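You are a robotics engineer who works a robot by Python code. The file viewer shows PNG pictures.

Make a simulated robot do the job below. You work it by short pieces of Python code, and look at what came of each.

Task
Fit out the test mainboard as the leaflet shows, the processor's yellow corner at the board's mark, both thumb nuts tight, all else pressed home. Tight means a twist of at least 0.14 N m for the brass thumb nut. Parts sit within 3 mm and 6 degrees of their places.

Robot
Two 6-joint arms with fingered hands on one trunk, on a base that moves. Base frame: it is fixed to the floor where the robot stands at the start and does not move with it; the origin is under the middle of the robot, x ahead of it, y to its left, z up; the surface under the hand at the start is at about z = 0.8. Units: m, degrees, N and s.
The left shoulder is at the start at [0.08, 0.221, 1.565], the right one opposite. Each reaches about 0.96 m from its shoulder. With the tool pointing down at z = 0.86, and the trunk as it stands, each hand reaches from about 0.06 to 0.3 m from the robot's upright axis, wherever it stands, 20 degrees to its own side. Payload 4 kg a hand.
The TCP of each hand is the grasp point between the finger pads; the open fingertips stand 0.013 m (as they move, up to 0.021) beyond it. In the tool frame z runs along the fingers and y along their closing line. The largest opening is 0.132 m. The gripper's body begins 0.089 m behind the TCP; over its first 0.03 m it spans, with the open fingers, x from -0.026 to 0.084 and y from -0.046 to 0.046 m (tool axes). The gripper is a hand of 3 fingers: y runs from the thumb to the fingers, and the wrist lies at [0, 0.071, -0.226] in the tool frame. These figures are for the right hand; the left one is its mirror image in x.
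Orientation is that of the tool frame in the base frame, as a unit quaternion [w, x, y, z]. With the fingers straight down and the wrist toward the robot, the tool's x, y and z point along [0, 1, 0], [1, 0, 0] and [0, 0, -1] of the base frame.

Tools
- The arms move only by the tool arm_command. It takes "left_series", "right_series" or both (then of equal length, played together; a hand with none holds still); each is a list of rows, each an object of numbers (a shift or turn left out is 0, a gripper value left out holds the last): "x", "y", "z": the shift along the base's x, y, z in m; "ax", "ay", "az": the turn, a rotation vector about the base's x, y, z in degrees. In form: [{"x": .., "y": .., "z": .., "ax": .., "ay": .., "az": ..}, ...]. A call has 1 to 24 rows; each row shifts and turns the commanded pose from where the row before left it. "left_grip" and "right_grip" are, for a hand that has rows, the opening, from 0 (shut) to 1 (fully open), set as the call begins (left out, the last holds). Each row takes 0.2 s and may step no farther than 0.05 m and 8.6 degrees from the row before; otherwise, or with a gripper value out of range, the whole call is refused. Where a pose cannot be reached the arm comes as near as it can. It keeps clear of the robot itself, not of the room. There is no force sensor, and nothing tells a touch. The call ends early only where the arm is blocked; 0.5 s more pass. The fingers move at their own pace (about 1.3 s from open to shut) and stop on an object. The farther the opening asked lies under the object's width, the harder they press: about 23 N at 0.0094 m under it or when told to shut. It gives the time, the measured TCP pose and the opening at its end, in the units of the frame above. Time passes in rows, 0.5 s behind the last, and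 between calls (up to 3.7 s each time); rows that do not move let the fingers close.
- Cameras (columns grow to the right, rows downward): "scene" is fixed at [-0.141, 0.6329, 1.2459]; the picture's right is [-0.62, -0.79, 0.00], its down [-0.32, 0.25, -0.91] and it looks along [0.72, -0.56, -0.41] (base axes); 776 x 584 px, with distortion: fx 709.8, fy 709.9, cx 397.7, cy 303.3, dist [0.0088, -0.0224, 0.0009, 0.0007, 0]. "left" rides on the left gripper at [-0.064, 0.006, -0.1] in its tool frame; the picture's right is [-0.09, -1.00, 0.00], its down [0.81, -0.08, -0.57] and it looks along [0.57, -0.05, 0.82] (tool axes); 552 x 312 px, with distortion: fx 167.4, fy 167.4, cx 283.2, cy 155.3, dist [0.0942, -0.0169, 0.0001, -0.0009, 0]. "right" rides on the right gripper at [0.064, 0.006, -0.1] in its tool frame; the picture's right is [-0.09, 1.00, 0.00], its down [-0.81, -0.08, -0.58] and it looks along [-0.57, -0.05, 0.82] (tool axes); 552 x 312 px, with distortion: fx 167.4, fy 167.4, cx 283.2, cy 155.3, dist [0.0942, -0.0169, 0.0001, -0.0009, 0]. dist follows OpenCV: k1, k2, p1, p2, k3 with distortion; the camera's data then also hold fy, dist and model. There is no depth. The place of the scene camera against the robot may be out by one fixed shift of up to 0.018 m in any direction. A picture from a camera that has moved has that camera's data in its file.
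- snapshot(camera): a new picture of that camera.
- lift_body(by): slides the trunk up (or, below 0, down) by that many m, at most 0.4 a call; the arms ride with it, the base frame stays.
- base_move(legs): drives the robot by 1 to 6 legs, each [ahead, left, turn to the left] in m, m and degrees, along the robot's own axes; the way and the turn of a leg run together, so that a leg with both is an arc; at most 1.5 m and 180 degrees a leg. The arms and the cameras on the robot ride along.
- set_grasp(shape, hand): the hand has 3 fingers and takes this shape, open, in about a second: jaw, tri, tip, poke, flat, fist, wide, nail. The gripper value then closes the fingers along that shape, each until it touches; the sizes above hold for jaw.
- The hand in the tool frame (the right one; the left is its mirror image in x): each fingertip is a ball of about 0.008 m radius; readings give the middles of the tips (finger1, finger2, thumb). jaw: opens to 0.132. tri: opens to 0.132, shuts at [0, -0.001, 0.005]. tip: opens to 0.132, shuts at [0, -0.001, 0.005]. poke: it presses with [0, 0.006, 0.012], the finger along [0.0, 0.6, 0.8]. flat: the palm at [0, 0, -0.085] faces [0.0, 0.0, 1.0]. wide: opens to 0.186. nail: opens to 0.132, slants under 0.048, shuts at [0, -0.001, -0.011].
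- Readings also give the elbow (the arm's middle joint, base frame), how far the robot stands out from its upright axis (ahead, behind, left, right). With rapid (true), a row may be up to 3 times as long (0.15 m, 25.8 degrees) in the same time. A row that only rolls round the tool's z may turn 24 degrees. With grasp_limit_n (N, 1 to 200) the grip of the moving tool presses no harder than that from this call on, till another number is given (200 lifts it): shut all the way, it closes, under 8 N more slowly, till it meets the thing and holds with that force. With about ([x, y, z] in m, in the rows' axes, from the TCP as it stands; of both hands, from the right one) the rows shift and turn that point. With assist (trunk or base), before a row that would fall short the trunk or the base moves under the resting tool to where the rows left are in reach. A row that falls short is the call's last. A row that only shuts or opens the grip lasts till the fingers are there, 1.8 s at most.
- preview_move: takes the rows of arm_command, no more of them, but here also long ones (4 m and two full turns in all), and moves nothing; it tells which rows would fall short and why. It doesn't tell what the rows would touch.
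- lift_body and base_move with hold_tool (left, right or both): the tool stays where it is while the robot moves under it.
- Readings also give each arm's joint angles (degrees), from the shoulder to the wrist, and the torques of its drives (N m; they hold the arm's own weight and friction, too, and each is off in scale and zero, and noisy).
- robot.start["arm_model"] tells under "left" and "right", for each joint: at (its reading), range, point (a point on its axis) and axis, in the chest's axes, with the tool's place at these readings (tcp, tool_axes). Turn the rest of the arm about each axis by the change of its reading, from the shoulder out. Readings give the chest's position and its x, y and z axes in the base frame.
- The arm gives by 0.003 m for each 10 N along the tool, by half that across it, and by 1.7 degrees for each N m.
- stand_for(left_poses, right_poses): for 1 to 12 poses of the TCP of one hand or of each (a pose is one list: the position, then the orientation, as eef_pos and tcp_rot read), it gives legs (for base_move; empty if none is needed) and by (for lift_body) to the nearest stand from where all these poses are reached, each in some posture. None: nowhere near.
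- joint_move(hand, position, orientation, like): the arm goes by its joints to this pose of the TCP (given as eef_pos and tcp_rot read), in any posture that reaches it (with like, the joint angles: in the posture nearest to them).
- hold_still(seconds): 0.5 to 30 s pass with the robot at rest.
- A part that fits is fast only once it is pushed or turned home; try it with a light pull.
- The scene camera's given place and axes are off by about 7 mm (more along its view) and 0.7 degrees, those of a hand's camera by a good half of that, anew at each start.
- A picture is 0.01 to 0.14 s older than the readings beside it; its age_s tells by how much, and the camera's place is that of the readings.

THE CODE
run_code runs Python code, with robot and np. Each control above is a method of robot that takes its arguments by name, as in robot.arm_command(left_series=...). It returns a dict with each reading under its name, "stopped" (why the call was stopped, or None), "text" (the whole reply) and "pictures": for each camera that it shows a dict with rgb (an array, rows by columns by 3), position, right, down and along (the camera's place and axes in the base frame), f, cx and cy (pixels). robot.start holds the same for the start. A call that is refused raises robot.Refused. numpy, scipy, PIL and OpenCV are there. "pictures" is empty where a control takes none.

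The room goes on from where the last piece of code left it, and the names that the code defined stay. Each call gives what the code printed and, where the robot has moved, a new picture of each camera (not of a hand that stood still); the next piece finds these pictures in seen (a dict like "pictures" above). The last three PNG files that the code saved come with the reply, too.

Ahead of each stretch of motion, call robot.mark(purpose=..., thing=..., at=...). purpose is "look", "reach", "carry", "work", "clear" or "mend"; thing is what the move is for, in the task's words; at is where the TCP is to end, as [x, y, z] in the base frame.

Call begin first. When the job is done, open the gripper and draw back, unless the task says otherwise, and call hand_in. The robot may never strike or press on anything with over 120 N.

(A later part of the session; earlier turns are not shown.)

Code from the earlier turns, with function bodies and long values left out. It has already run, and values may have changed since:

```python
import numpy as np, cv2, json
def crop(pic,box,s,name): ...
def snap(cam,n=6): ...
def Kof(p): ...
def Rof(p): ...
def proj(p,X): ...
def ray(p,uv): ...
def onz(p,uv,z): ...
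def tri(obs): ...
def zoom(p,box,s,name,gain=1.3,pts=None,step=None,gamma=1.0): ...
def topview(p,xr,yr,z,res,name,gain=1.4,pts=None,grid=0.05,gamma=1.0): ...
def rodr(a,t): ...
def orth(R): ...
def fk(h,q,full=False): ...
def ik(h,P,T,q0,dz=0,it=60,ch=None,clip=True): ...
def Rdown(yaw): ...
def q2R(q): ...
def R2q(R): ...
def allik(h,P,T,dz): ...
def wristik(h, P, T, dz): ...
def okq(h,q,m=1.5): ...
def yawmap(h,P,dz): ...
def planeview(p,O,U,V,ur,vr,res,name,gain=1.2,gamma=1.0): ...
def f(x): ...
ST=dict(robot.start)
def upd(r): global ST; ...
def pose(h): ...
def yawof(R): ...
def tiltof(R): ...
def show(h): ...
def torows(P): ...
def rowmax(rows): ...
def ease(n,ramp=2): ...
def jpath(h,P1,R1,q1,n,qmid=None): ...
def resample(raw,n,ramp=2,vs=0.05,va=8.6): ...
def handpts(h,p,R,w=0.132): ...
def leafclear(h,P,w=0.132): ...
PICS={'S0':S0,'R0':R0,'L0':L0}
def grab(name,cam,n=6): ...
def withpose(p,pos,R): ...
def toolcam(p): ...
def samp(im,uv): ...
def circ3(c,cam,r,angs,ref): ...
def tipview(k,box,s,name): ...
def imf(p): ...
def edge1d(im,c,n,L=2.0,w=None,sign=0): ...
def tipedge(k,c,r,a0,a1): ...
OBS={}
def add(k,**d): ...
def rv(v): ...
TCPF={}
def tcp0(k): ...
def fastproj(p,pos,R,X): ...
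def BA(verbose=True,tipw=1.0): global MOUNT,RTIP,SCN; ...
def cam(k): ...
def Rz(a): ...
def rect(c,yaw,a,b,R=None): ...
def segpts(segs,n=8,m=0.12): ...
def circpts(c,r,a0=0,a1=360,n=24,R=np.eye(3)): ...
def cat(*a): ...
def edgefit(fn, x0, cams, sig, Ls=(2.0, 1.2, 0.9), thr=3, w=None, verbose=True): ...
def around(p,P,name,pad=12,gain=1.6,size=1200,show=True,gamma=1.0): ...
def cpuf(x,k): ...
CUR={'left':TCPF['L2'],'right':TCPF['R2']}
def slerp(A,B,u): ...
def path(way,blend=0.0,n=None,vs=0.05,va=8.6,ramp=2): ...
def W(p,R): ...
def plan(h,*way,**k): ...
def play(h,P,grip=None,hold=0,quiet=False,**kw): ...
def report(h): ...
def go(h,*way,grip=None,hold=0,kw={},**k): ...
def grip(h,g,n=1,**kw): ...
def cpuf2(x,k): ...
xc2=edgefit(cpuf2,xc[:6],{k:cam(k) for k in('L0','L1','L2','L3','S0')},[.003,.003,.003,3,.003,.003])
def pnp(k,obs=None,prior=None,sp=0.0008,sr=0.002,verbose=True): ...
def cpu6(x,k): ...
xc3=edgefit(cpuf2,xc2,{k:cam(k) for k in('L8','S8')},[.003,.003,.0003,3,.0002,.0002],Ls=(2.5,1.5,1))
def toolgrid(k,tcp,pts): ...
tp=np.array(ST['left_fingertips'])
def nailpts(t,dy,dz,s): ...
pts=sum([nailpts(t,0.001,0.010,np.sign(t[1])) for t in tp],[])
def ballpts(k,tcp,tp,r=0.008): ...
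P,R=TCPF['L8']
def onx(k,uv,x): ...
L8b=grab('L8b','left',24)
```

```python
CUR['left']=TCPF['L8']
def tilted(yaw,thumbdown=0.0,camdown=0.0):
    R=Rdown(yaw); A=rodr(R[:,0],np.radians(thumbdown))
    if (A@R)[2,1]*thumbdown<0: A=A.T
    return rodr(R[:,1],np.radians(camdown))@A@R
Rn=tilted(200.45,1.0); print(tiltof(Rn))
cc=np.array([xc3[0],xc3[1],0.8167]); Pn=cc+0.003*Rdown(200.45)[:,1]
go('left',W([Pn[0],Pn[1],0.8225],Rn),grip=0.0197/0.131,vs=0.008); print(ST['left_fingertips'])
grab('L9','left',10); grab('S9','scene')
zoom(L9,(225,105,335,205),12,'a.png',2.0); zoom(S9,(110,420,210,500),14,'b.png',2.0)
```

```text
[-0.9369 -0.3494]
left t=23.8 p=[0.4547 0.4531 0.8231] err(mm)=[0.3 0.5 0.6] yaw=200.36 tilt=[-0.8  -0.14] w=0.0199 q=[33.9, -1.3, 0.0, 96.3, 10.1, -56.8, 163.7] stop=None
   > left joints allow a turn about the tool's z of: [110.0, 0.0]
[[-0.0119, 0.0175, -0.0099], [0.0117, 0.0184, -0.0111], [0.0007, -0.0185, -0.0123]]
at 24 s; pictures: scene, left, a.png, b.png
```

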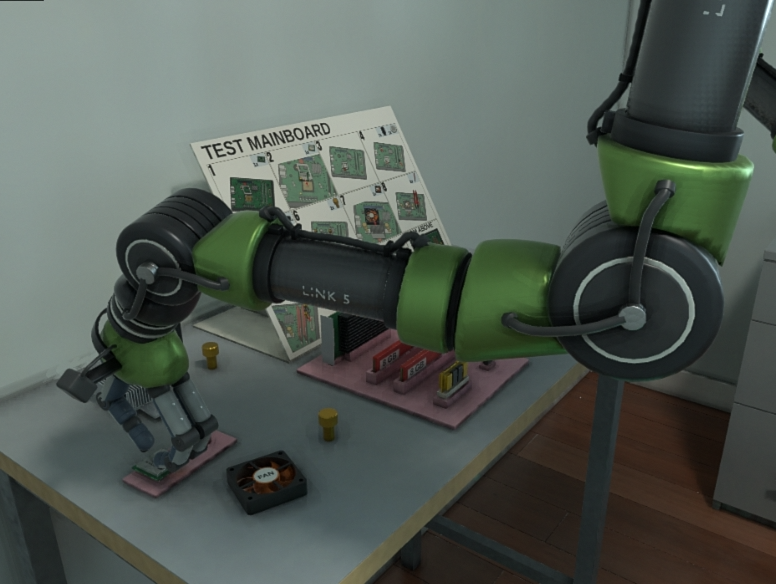

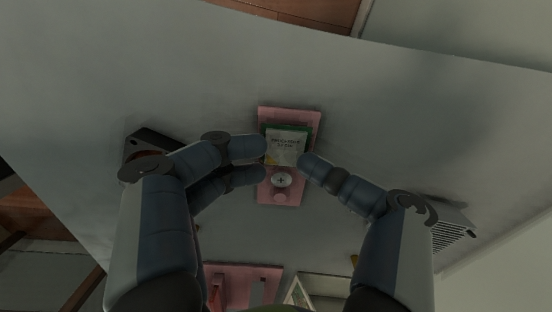

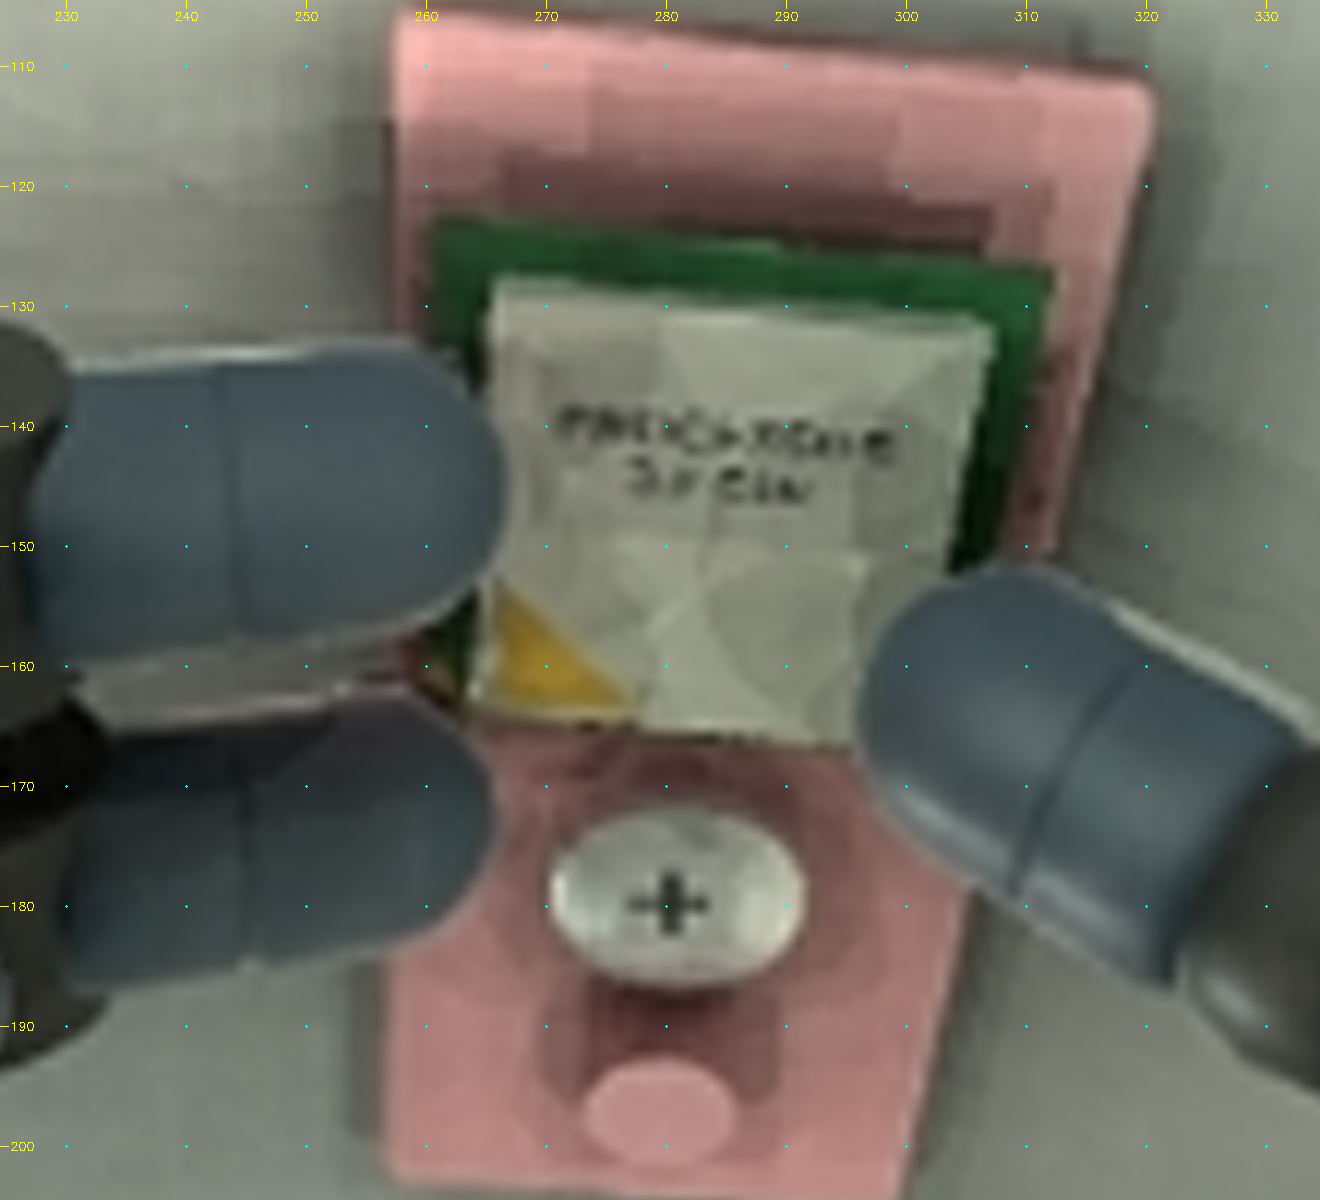

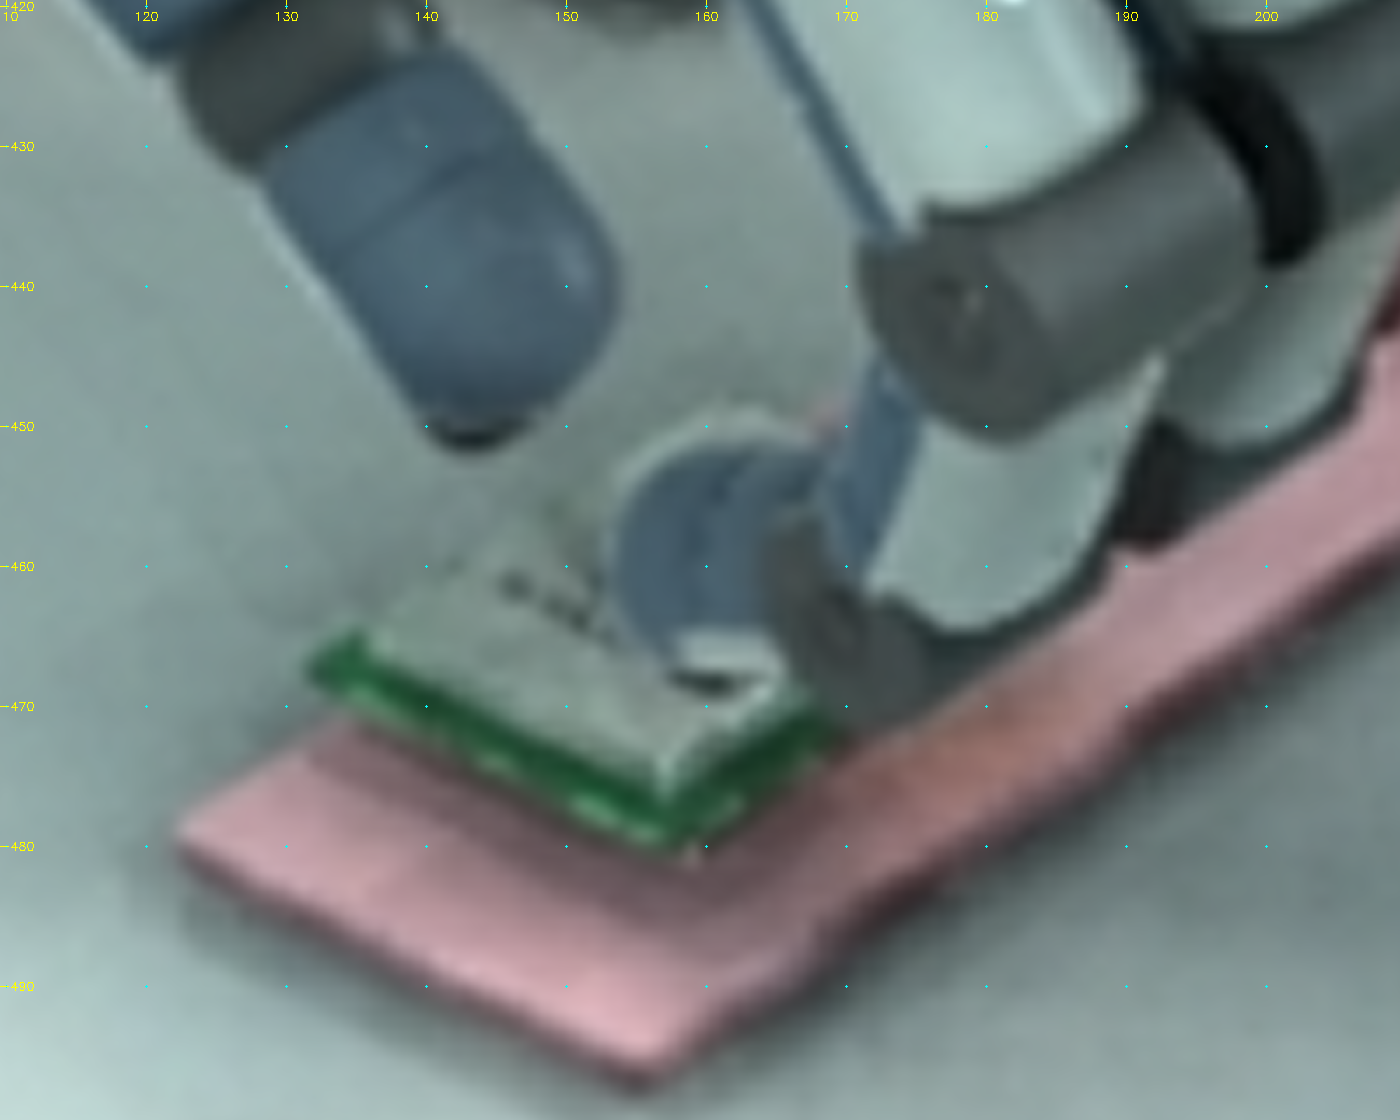

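```python
add('L9',cell=(280.3,179.8),post=(279.6,197.3),mat3=(257.3,105.5),mat4=(321,111),mat2=(256.8,202.8))
pnp('L9'); P,R=TCPF['L9']
Rc=Rz(xc3[3]); cc=np.array([xc3[0],xc3[1],xc3[2]])
def cpuonly(x,k):
    ih=rect([x[0],x[1],x[2]],x[3],0.0302,0.0319)
    return cat(segpts([ih[0]],10),segpts([ih[2]],6,0.25),segpts([(ih[3][0]*0.45+ih[3][1]*0.55,ih[3][1]),(ih[1][0],ih[1][0]*0.88+ih[1][1]*0.12),(ih[1][0]*0.25+ih[1][1]*0.75,ih[1][1])],4))
x9=edgefit(cpuonly,xc3[:4],{'L9':cam('L9')},[.002,.002,.0003,2]); cc=x9[:3]
for nm,a,b in (('thumb',(143,451.5),(309.5,151)),('f1 in',(157.3,468),(262.5,135.5)),('f1 side',(161,469),(258,133.3)),('f1 dip',(168,464),(219,137)),('thumb ball',(144.8,440.7),(307,163.5)),('f1 ball',(162,459.7),(254.5,146))):
    X,e=tri([(cam('S9'),a),(cam('L9'),b)]); print(nm,'tool',R.T@(X-P),'cpu',Rc.T@(X-cc),e)
for t in ST['left_fingertips']: print('ball in cpu',Rc.T@(P+R@t-cc))
for nm,uv,xs in (('f2 nail corner',(263,164),(0.008,0.009,0.010)),):
    print(nm,[(onx('L9',uv,x),Rc.T@(P+R@onx('L9',uv,x)-cc)) for x in xs])
```

```text
L9 tcp [0.4542 0.4531 0.8228] d [-0.4 -0.3 -0.6] yaw 200.25 [-0.78 -0.09] {'cell': [0.0, -0.1], 'post': [-0.1, 0.2], 'mat2': [0.1, -0.1], 'mat3': [0.2, -0.6], 'mat4': [-0.3, 0.4]}
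fit [0.45707, 0.4538, 0.81691, 19.11884] sd [9e-05, 0.00016, 0.00024, 0.31206] rms px 0.30 {'L9': '28/28'}
thumb tool [-0.0033 -0.0213 -0.0003] cpu [0.0184 0.0035 0.0058] [[-0.2, 0.2], [-0.1, 0.4]]
f1 in tool [-0.0144  0.013  -0.0012] cpu [-0.0158  0.0147  0.0072] [[0.4, -0.4], [0.2, -0.8]]
f1 side tool [-0.0141  0.0164 -0.0002] cpu [-0.0193  0.0145  0.0063] [[-0.4, 0.4], [-0.2, 0.7]]
f1 dip tool [-0.0195  0.0361 -0.0171] cpu [-0.0388  0.0199  0.0235] [[0.2, -0.3], [0.1, -0.5]]
thumb ball tool [-0.0011 -0.0184 -0.0125] cpu [0.0157 0.0013 0.0182] [[-0.1, 0.1], [-0.0, 0.2]]
f1 ball tool [-0.011   0.0172 -0.0099] cpu [-0.02    0.0113  0.0161] [[0.3, -0.4], [0.2, -0.7]]
ball in cpu [-0.0203  0.0122  0.016 ]
ball in cpu [-0.0212 -0.0114  0.0172]
ball in cpu [ 0.0157 -0.0005  0.0179]
f2 nail corner [(array([ 0.008 ,  0.0119, -0.0048]), array([-0.0148, -0.0077,  0.0108])), (array([ 0.009 ,  0.012 , -0.0036]), array([-0.0149, -0.0086,  0.0095])), (array([ 0.01  ,  0.0121, -0.0023]), array([-0.0151, -0.0096,  0.0083]))]
at 24 s; pictures: none, as the robot has not moved
```

```python
CUR['left']=TCPF['L9']; c=CUR['left']
play('left',[c]+plan('left',W(c[0]+[0,0,-0.0101],c[1]),n=4),grip=0.0235/0.131)
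grab('L10','left',8); grab('S10','scene')
zoom(L10,(225,105,335,215),11,'a.png',2.0); zoom(S10,(110,420,210,500),14,'b.png',2.0)
print(ST['left_joint torques'],ST['left_fingertips'])
```

```text
left t=25.4 p=[0.4561 0.4523 0.8145] err(mm)=[ 1.9 -0.8  1.8] yaw=200.21 tilt=[-0.73 -0.05] w=0.0238 q=[33.8, -1.3, 0.0, 94.5, 10.2, -55.1, 163.4] stop=None
   > left joints allow a turn about the tool's z of: [110.0, 0.0]
[0.21, 5.13, 0.34, 5.33, 0.09, 0.59, 0.31] [[-0.0121, 0.0198, -0.0103], [0.012, 0.0205, -0.0105], [0.0, -0.0213, -0.0115]]
at 25 s; pictures: scene, left, a.png, b.png
```

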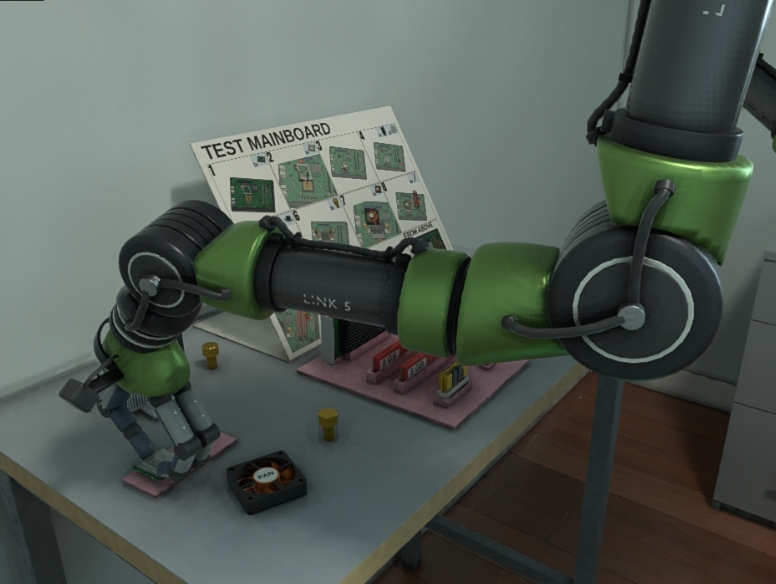

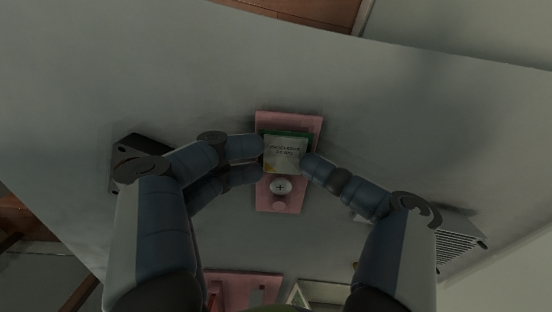

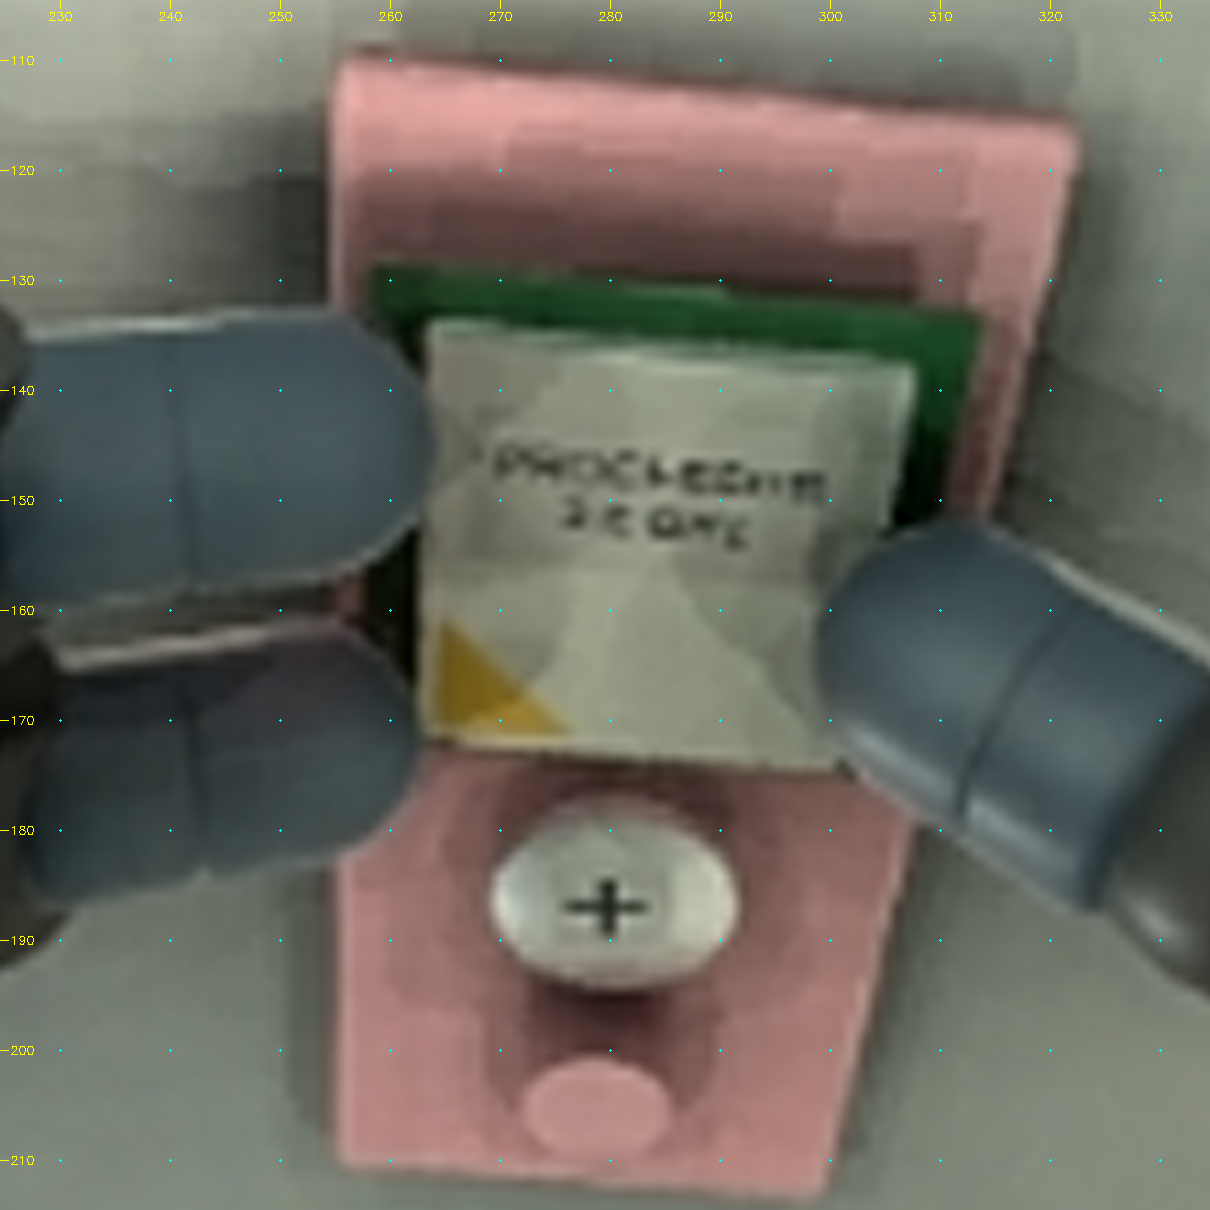

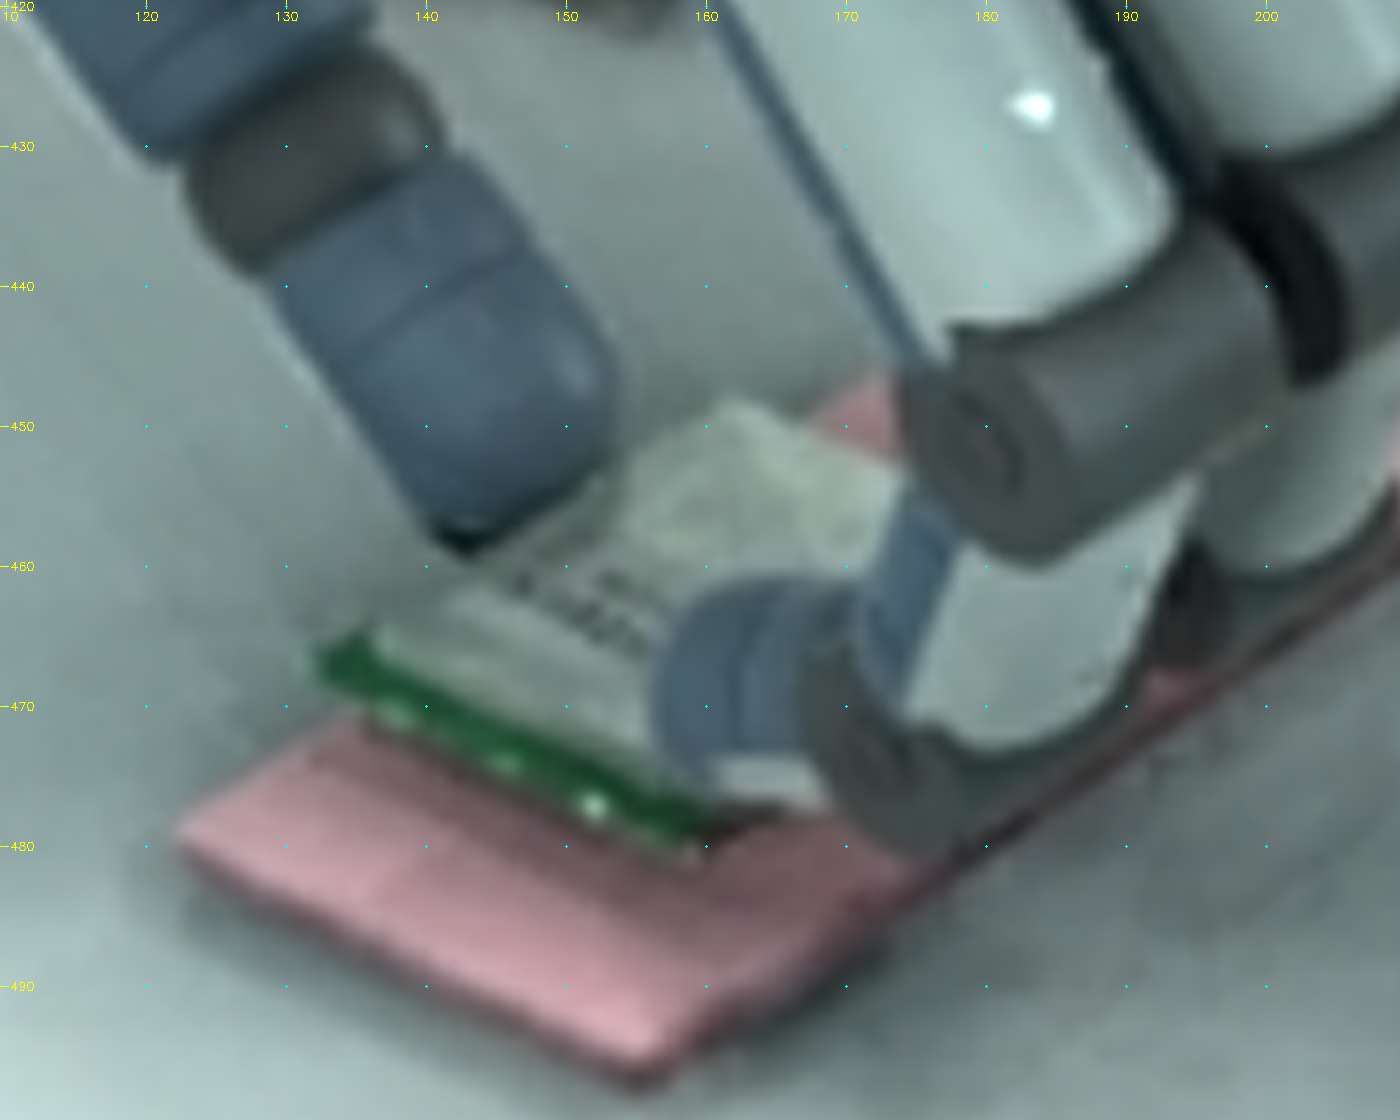

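```python
add('L10',cell=(279.8,186.9),post=(278.9,205.5),mat3=(254.8,109.5),mat4=(322.8,115.5),mat2=(255,210.3),mat1=(299.3,213.3))
pnp('L10')
grip('left',0.0,grasp_limit_n=6); print(ST['left_fingertips'])
grab('L11','left',8); grab('S11','scene')
zoom(L11,(225,105,335,215),11,'a.png',2.0); zoom(S11,(110,420,210,500),14,'b.png',2.0)
```

```text
L10 tcp [0.4547 0.4528 0.8129] d [-0.8  0.2 -1.2] yaw 200.21 [-0.68  0.01] {'cell': [-0.1, 0.1], 'post': [-0.1, 0.0], 'mat1': [0.2, 0.0], 'mat2': [0.2, -0.1], 'mat3': [0.1, -0.4], 'mat4': [-0.2, 0.3]}
left t=26.4 p=[0.4558 0.4531 0.8144] err(mm)=[1.6 0.  1.7] yaw=200.21 tilt=[-0.73 -0.05] w=0.0193 q=[33.8, -1.3, 0.0, 94.6, 10.3, -55.1, 163.5] stop=None
   > left joints allow a turn about the tool's z of: [110.0, 0.0]
[[-0.0118, 0.0189, -0.0095], [0.0118, 0.0181, -0.0097], [0.0001, -0.0173, -0.0114]]
at 26 s; pictures: scene, left, a.png, b.png
```

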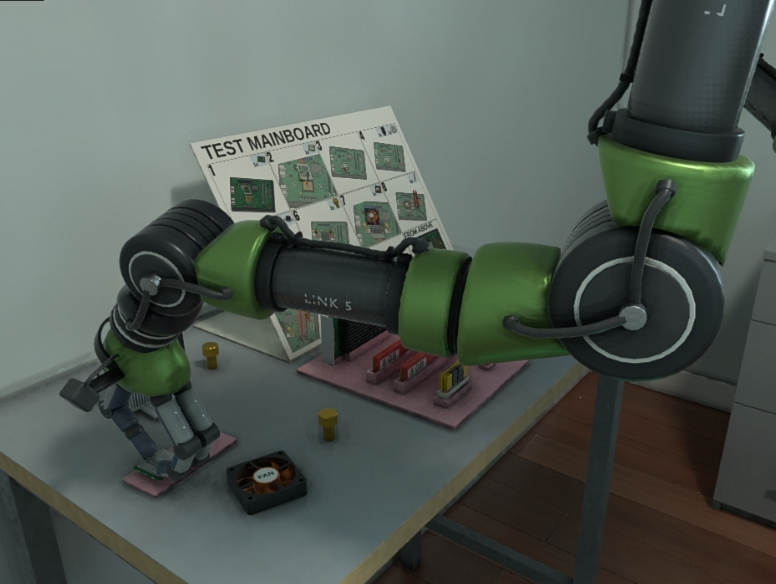

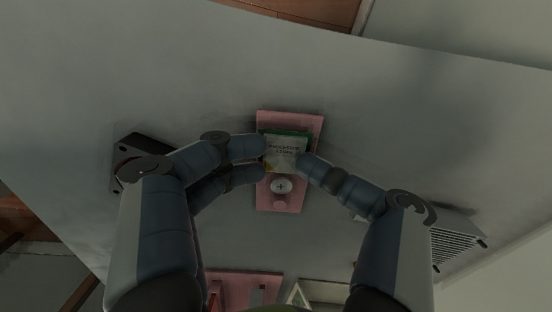

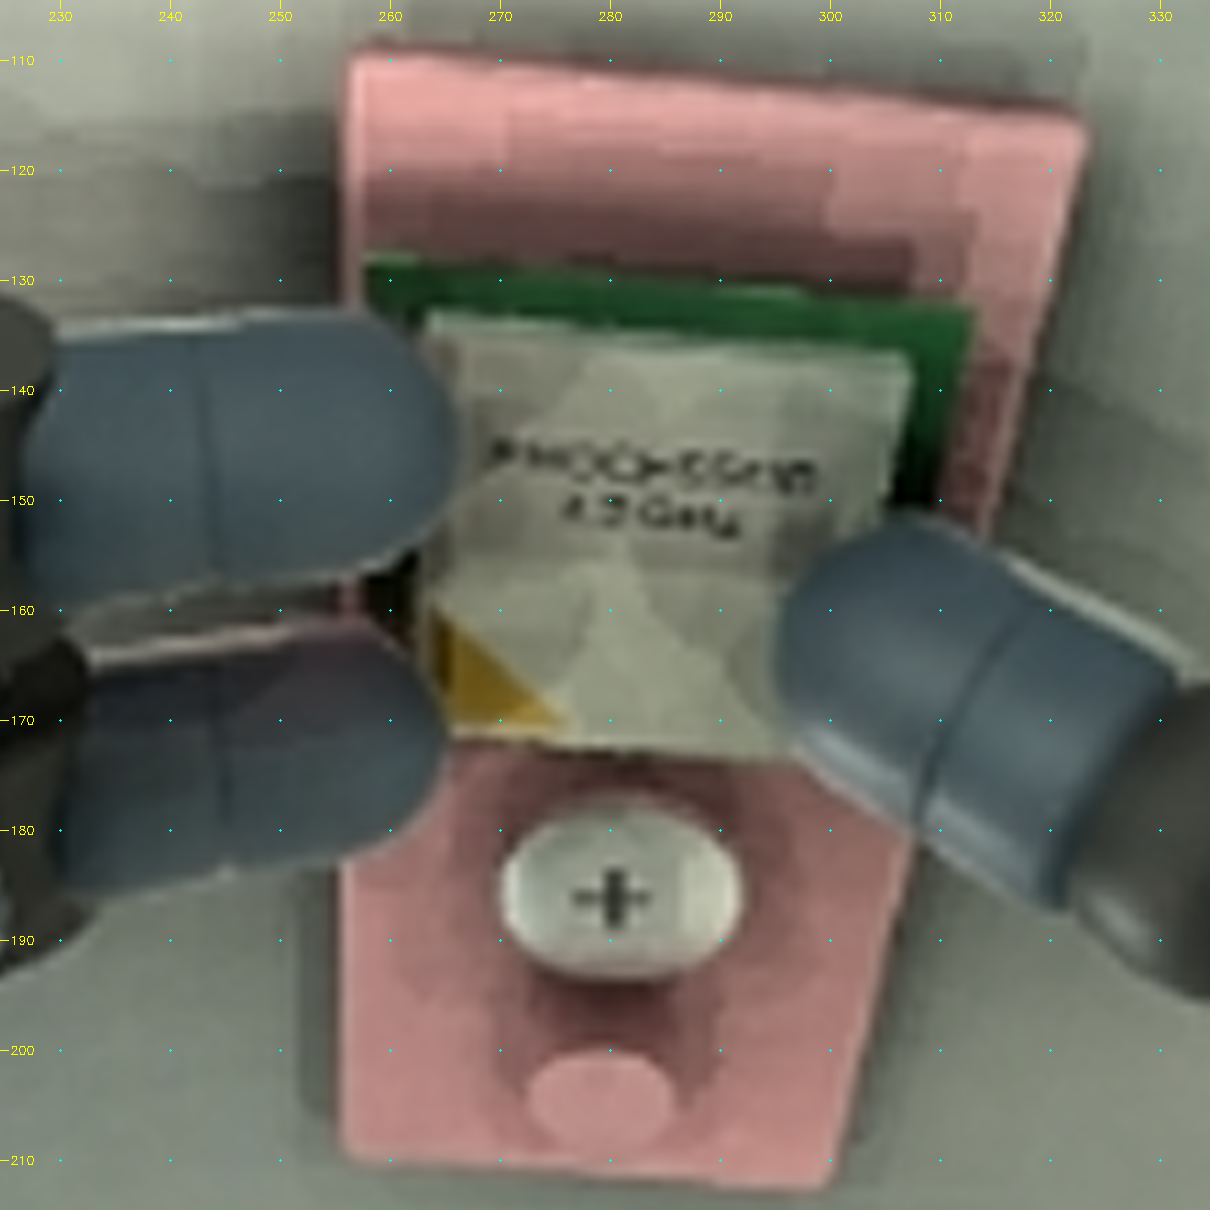

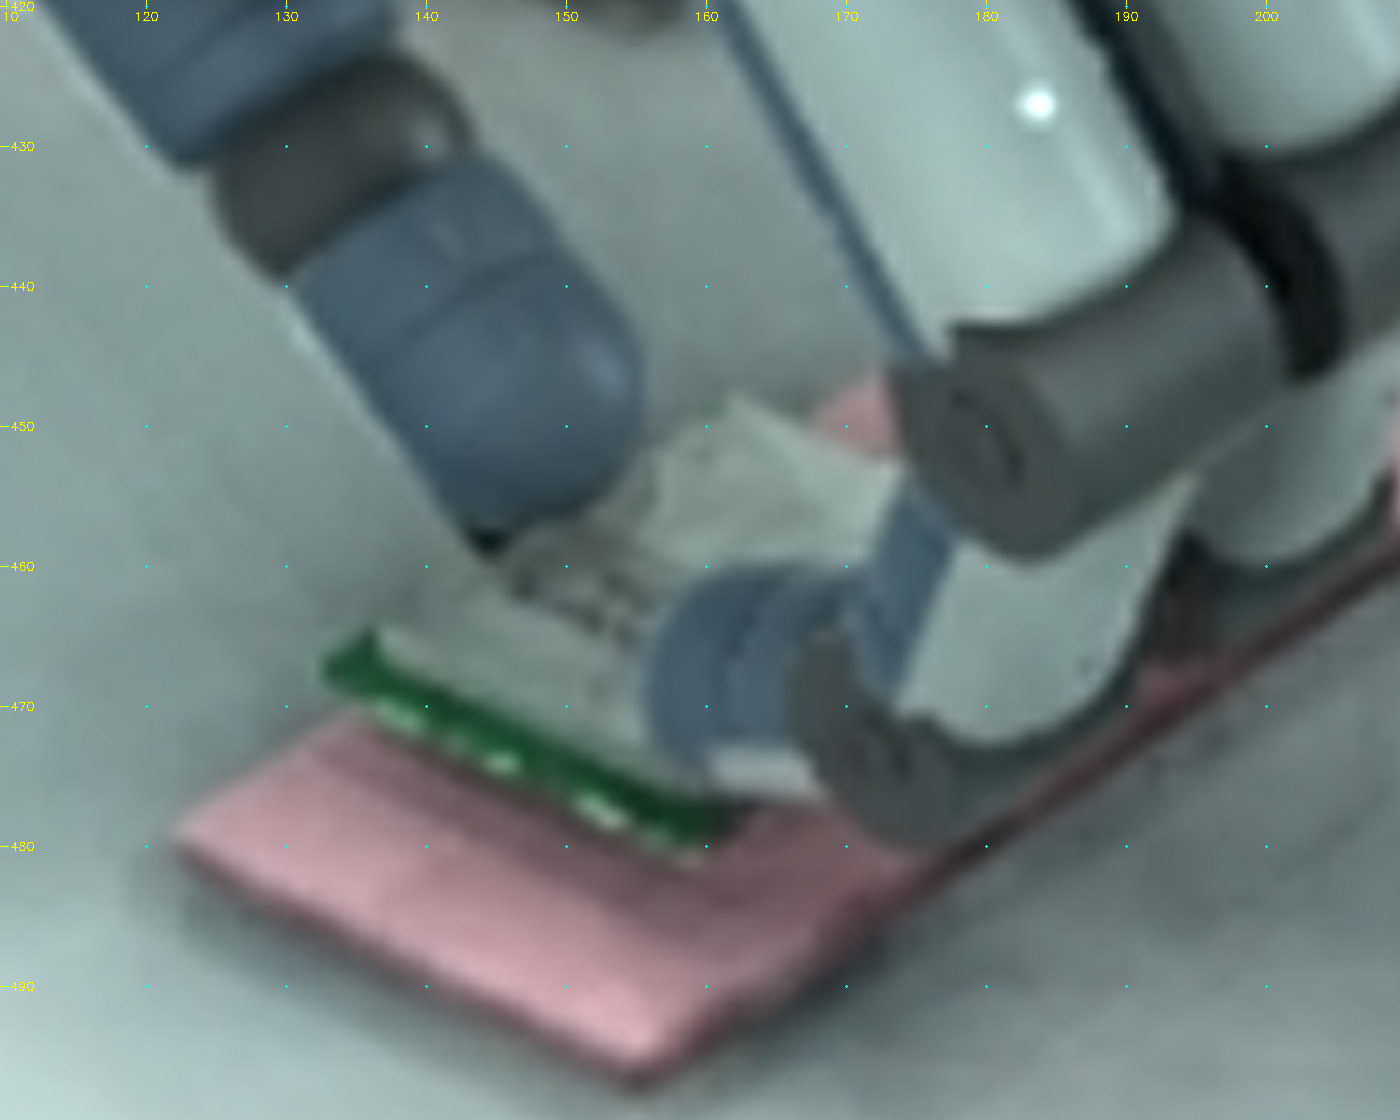

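```python
robot.mark(purpose='carry',thing='processor',at=[0.516,-0.137,0.822])
c=CUR['left']; go('left',W(c[0]+[0,0,0.010],c[1]),n=2)
grab('L12','left',8); grab('S12','scene'); print(ST['left_fingertips'])
zoom(L12,(225,105,335,215),11,'a.png',2.0); zoom(S12,(110,420,210,500),14,'b.png',2.0)
```

```text
left t=27.3 p=[0.4536 0.4546 0.8234] err(mm)=[-0.6  1.5  0.7] yaw=200.21 tilt=[-0.89 -0.08] w=0.0185 q=[34.0, -1.3, 0.0, 96.2, 10.2, -56.9, 163.6] stop=None
   > left joints allow a turn about the tool's z of: [110.0, 0.0]
[[-0.0118, 0.0189, -0.0095], [0.0118, 0.0181, -0.0097], [0.0, -0.0188, -0.0119]]
at 27 s; pictures: scene, left, a.png, b.png
```

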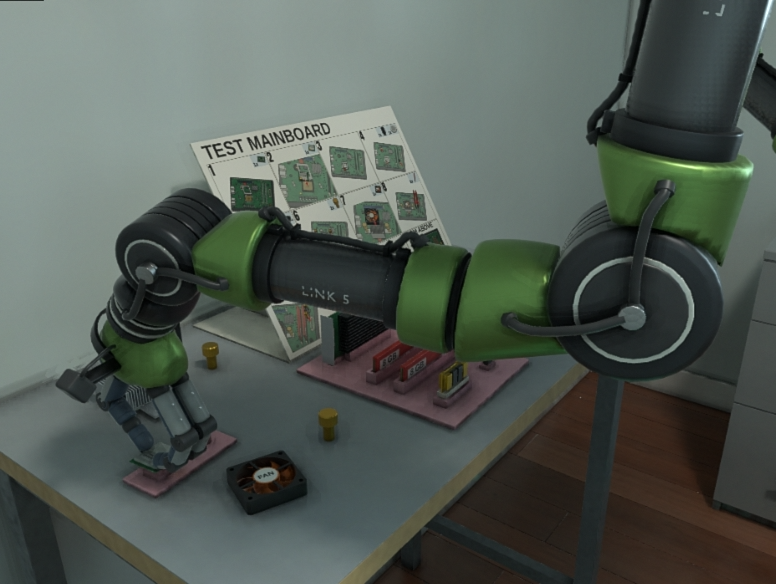

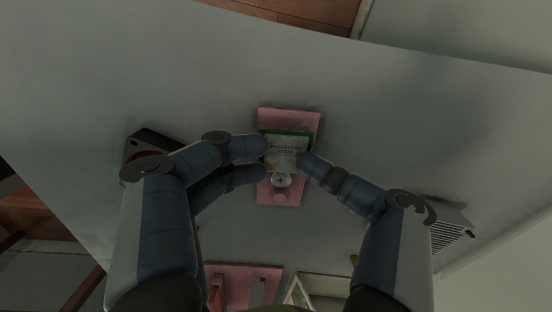

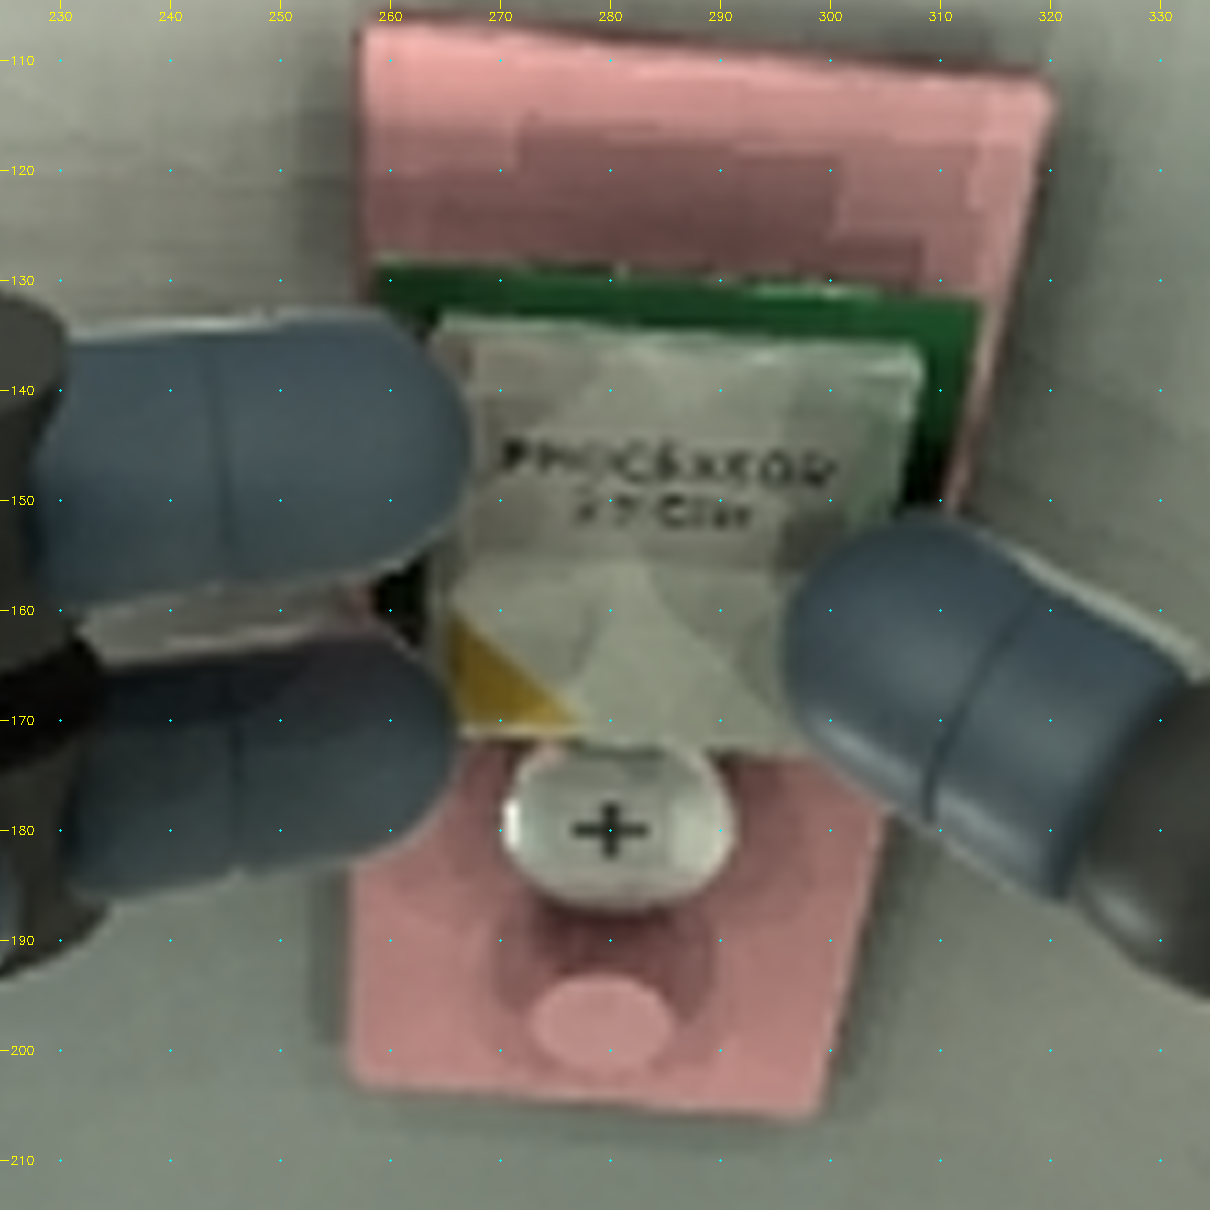

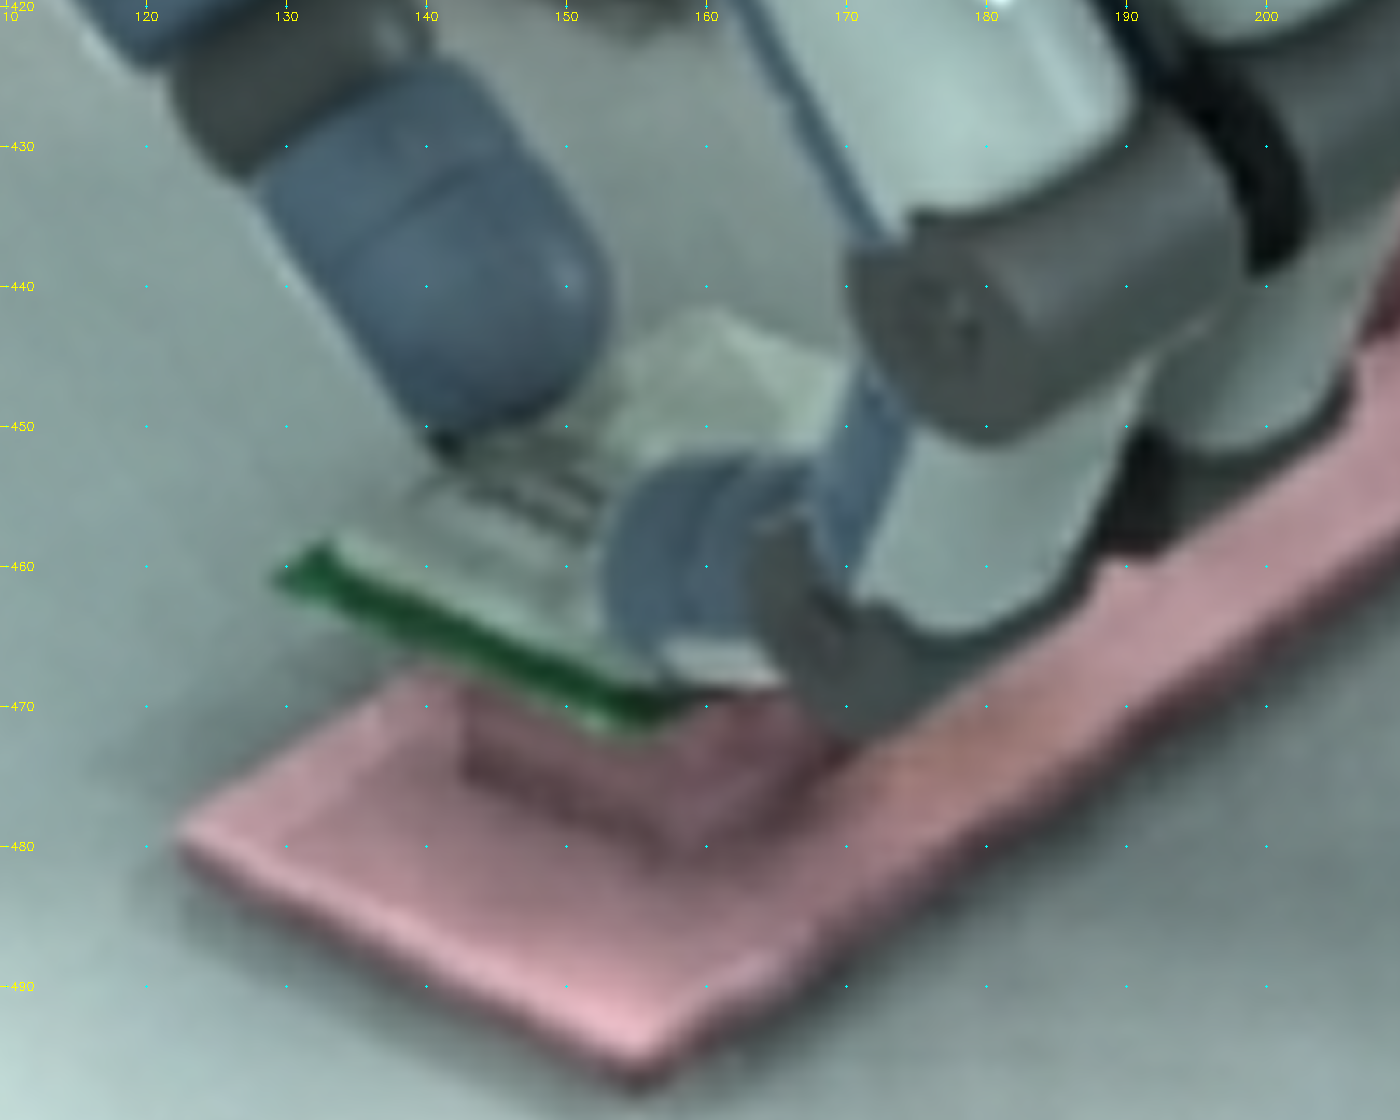

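```python
# CPU pose in the tool frame; cpu axes: x=far side (thumb), y=left (camera), z=up
B0=np.array([[0,-1,0],[-1,0,0],[0,0,-1.]])
def cpuin(x): return np.array(x[:3]),rv(np.radians(x[3:6]))@B0
def cputool(x,k):
    c,R=cpuin(x); ih=rect(c,0,0.0302,0.0319,R); sb=rect(c+R@[0,0,-0.0040],0,0.0372,0.0372,R); st=rect(c+R@[0,0,-0.003],0,0.0372,0.0372,R)
    f=lambda s,a,b:(s[0]+(s[1]-s[0])*a,s[0]+(s[1]-s[0])*b)
    return cat(segpts([ih[0],sb[0]],12),segpts([f(ih[3],0.62,1),f(st[3],0.65,1),f(ih[1],0.5,0.66),f(st[1],0,0.08)],4),segpts([f(ih[2],0.08,0.22),f(ih[2],0.8,0.9)],3))
xi=[0,-0.002,-0.004,0,0,0]; sg=[.002,.002,.002,3,3,3]
for k in ('L11','L12'): xi=edgefit(cputool,xi,{k:toolcam(PICS[k])},sg)
r=upd(robot.hold_still(seconds=2)); grab('L13','left',8); grab('S13','scene'); print(ST['left_width'])
xi=edgefit(cputool,xi,{'L13':toolcam(L13)},sg)
around(toolcam(L13),cputool(xi,0)[0],'a.png',gain=2)
print(np.abs(L13['f32']-L12['f32'])[125:175,255:315].mean(),np.abs(S13['f32']-S12['f32'])[440:475,125:170].mean())
```

```text
fit [-0.0011, -0.0023, -0.00431, 1.90537, 2.64875, -1.32895] sd [0.00018, 8e-05, 0.00028, 0.99676, 0.40786, 0.51919] rms px 0.29 {'L11': '46/46'}
fit [-0.00105, -0.00303, -0.00411, 1.81019, 2.7602, -1.66558] sd [0.00017, 7e-05, 0.00027, 0.96072, 0.40923, 0.47775] rms px 0.29 {'L12': '46/46'}
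0.0185
fit [-0.00088, -0.00305, -0.00383, 1.52505, 3.07256, -1.38767] sd [0.00018, 7e-05, 0.00029, 1.0003, 0.42376, 0.51256] rms px 0.27 {'L13': '46/46'}
1.2050694 1.9182011
at 29 s; pictures: scene, a.png
```

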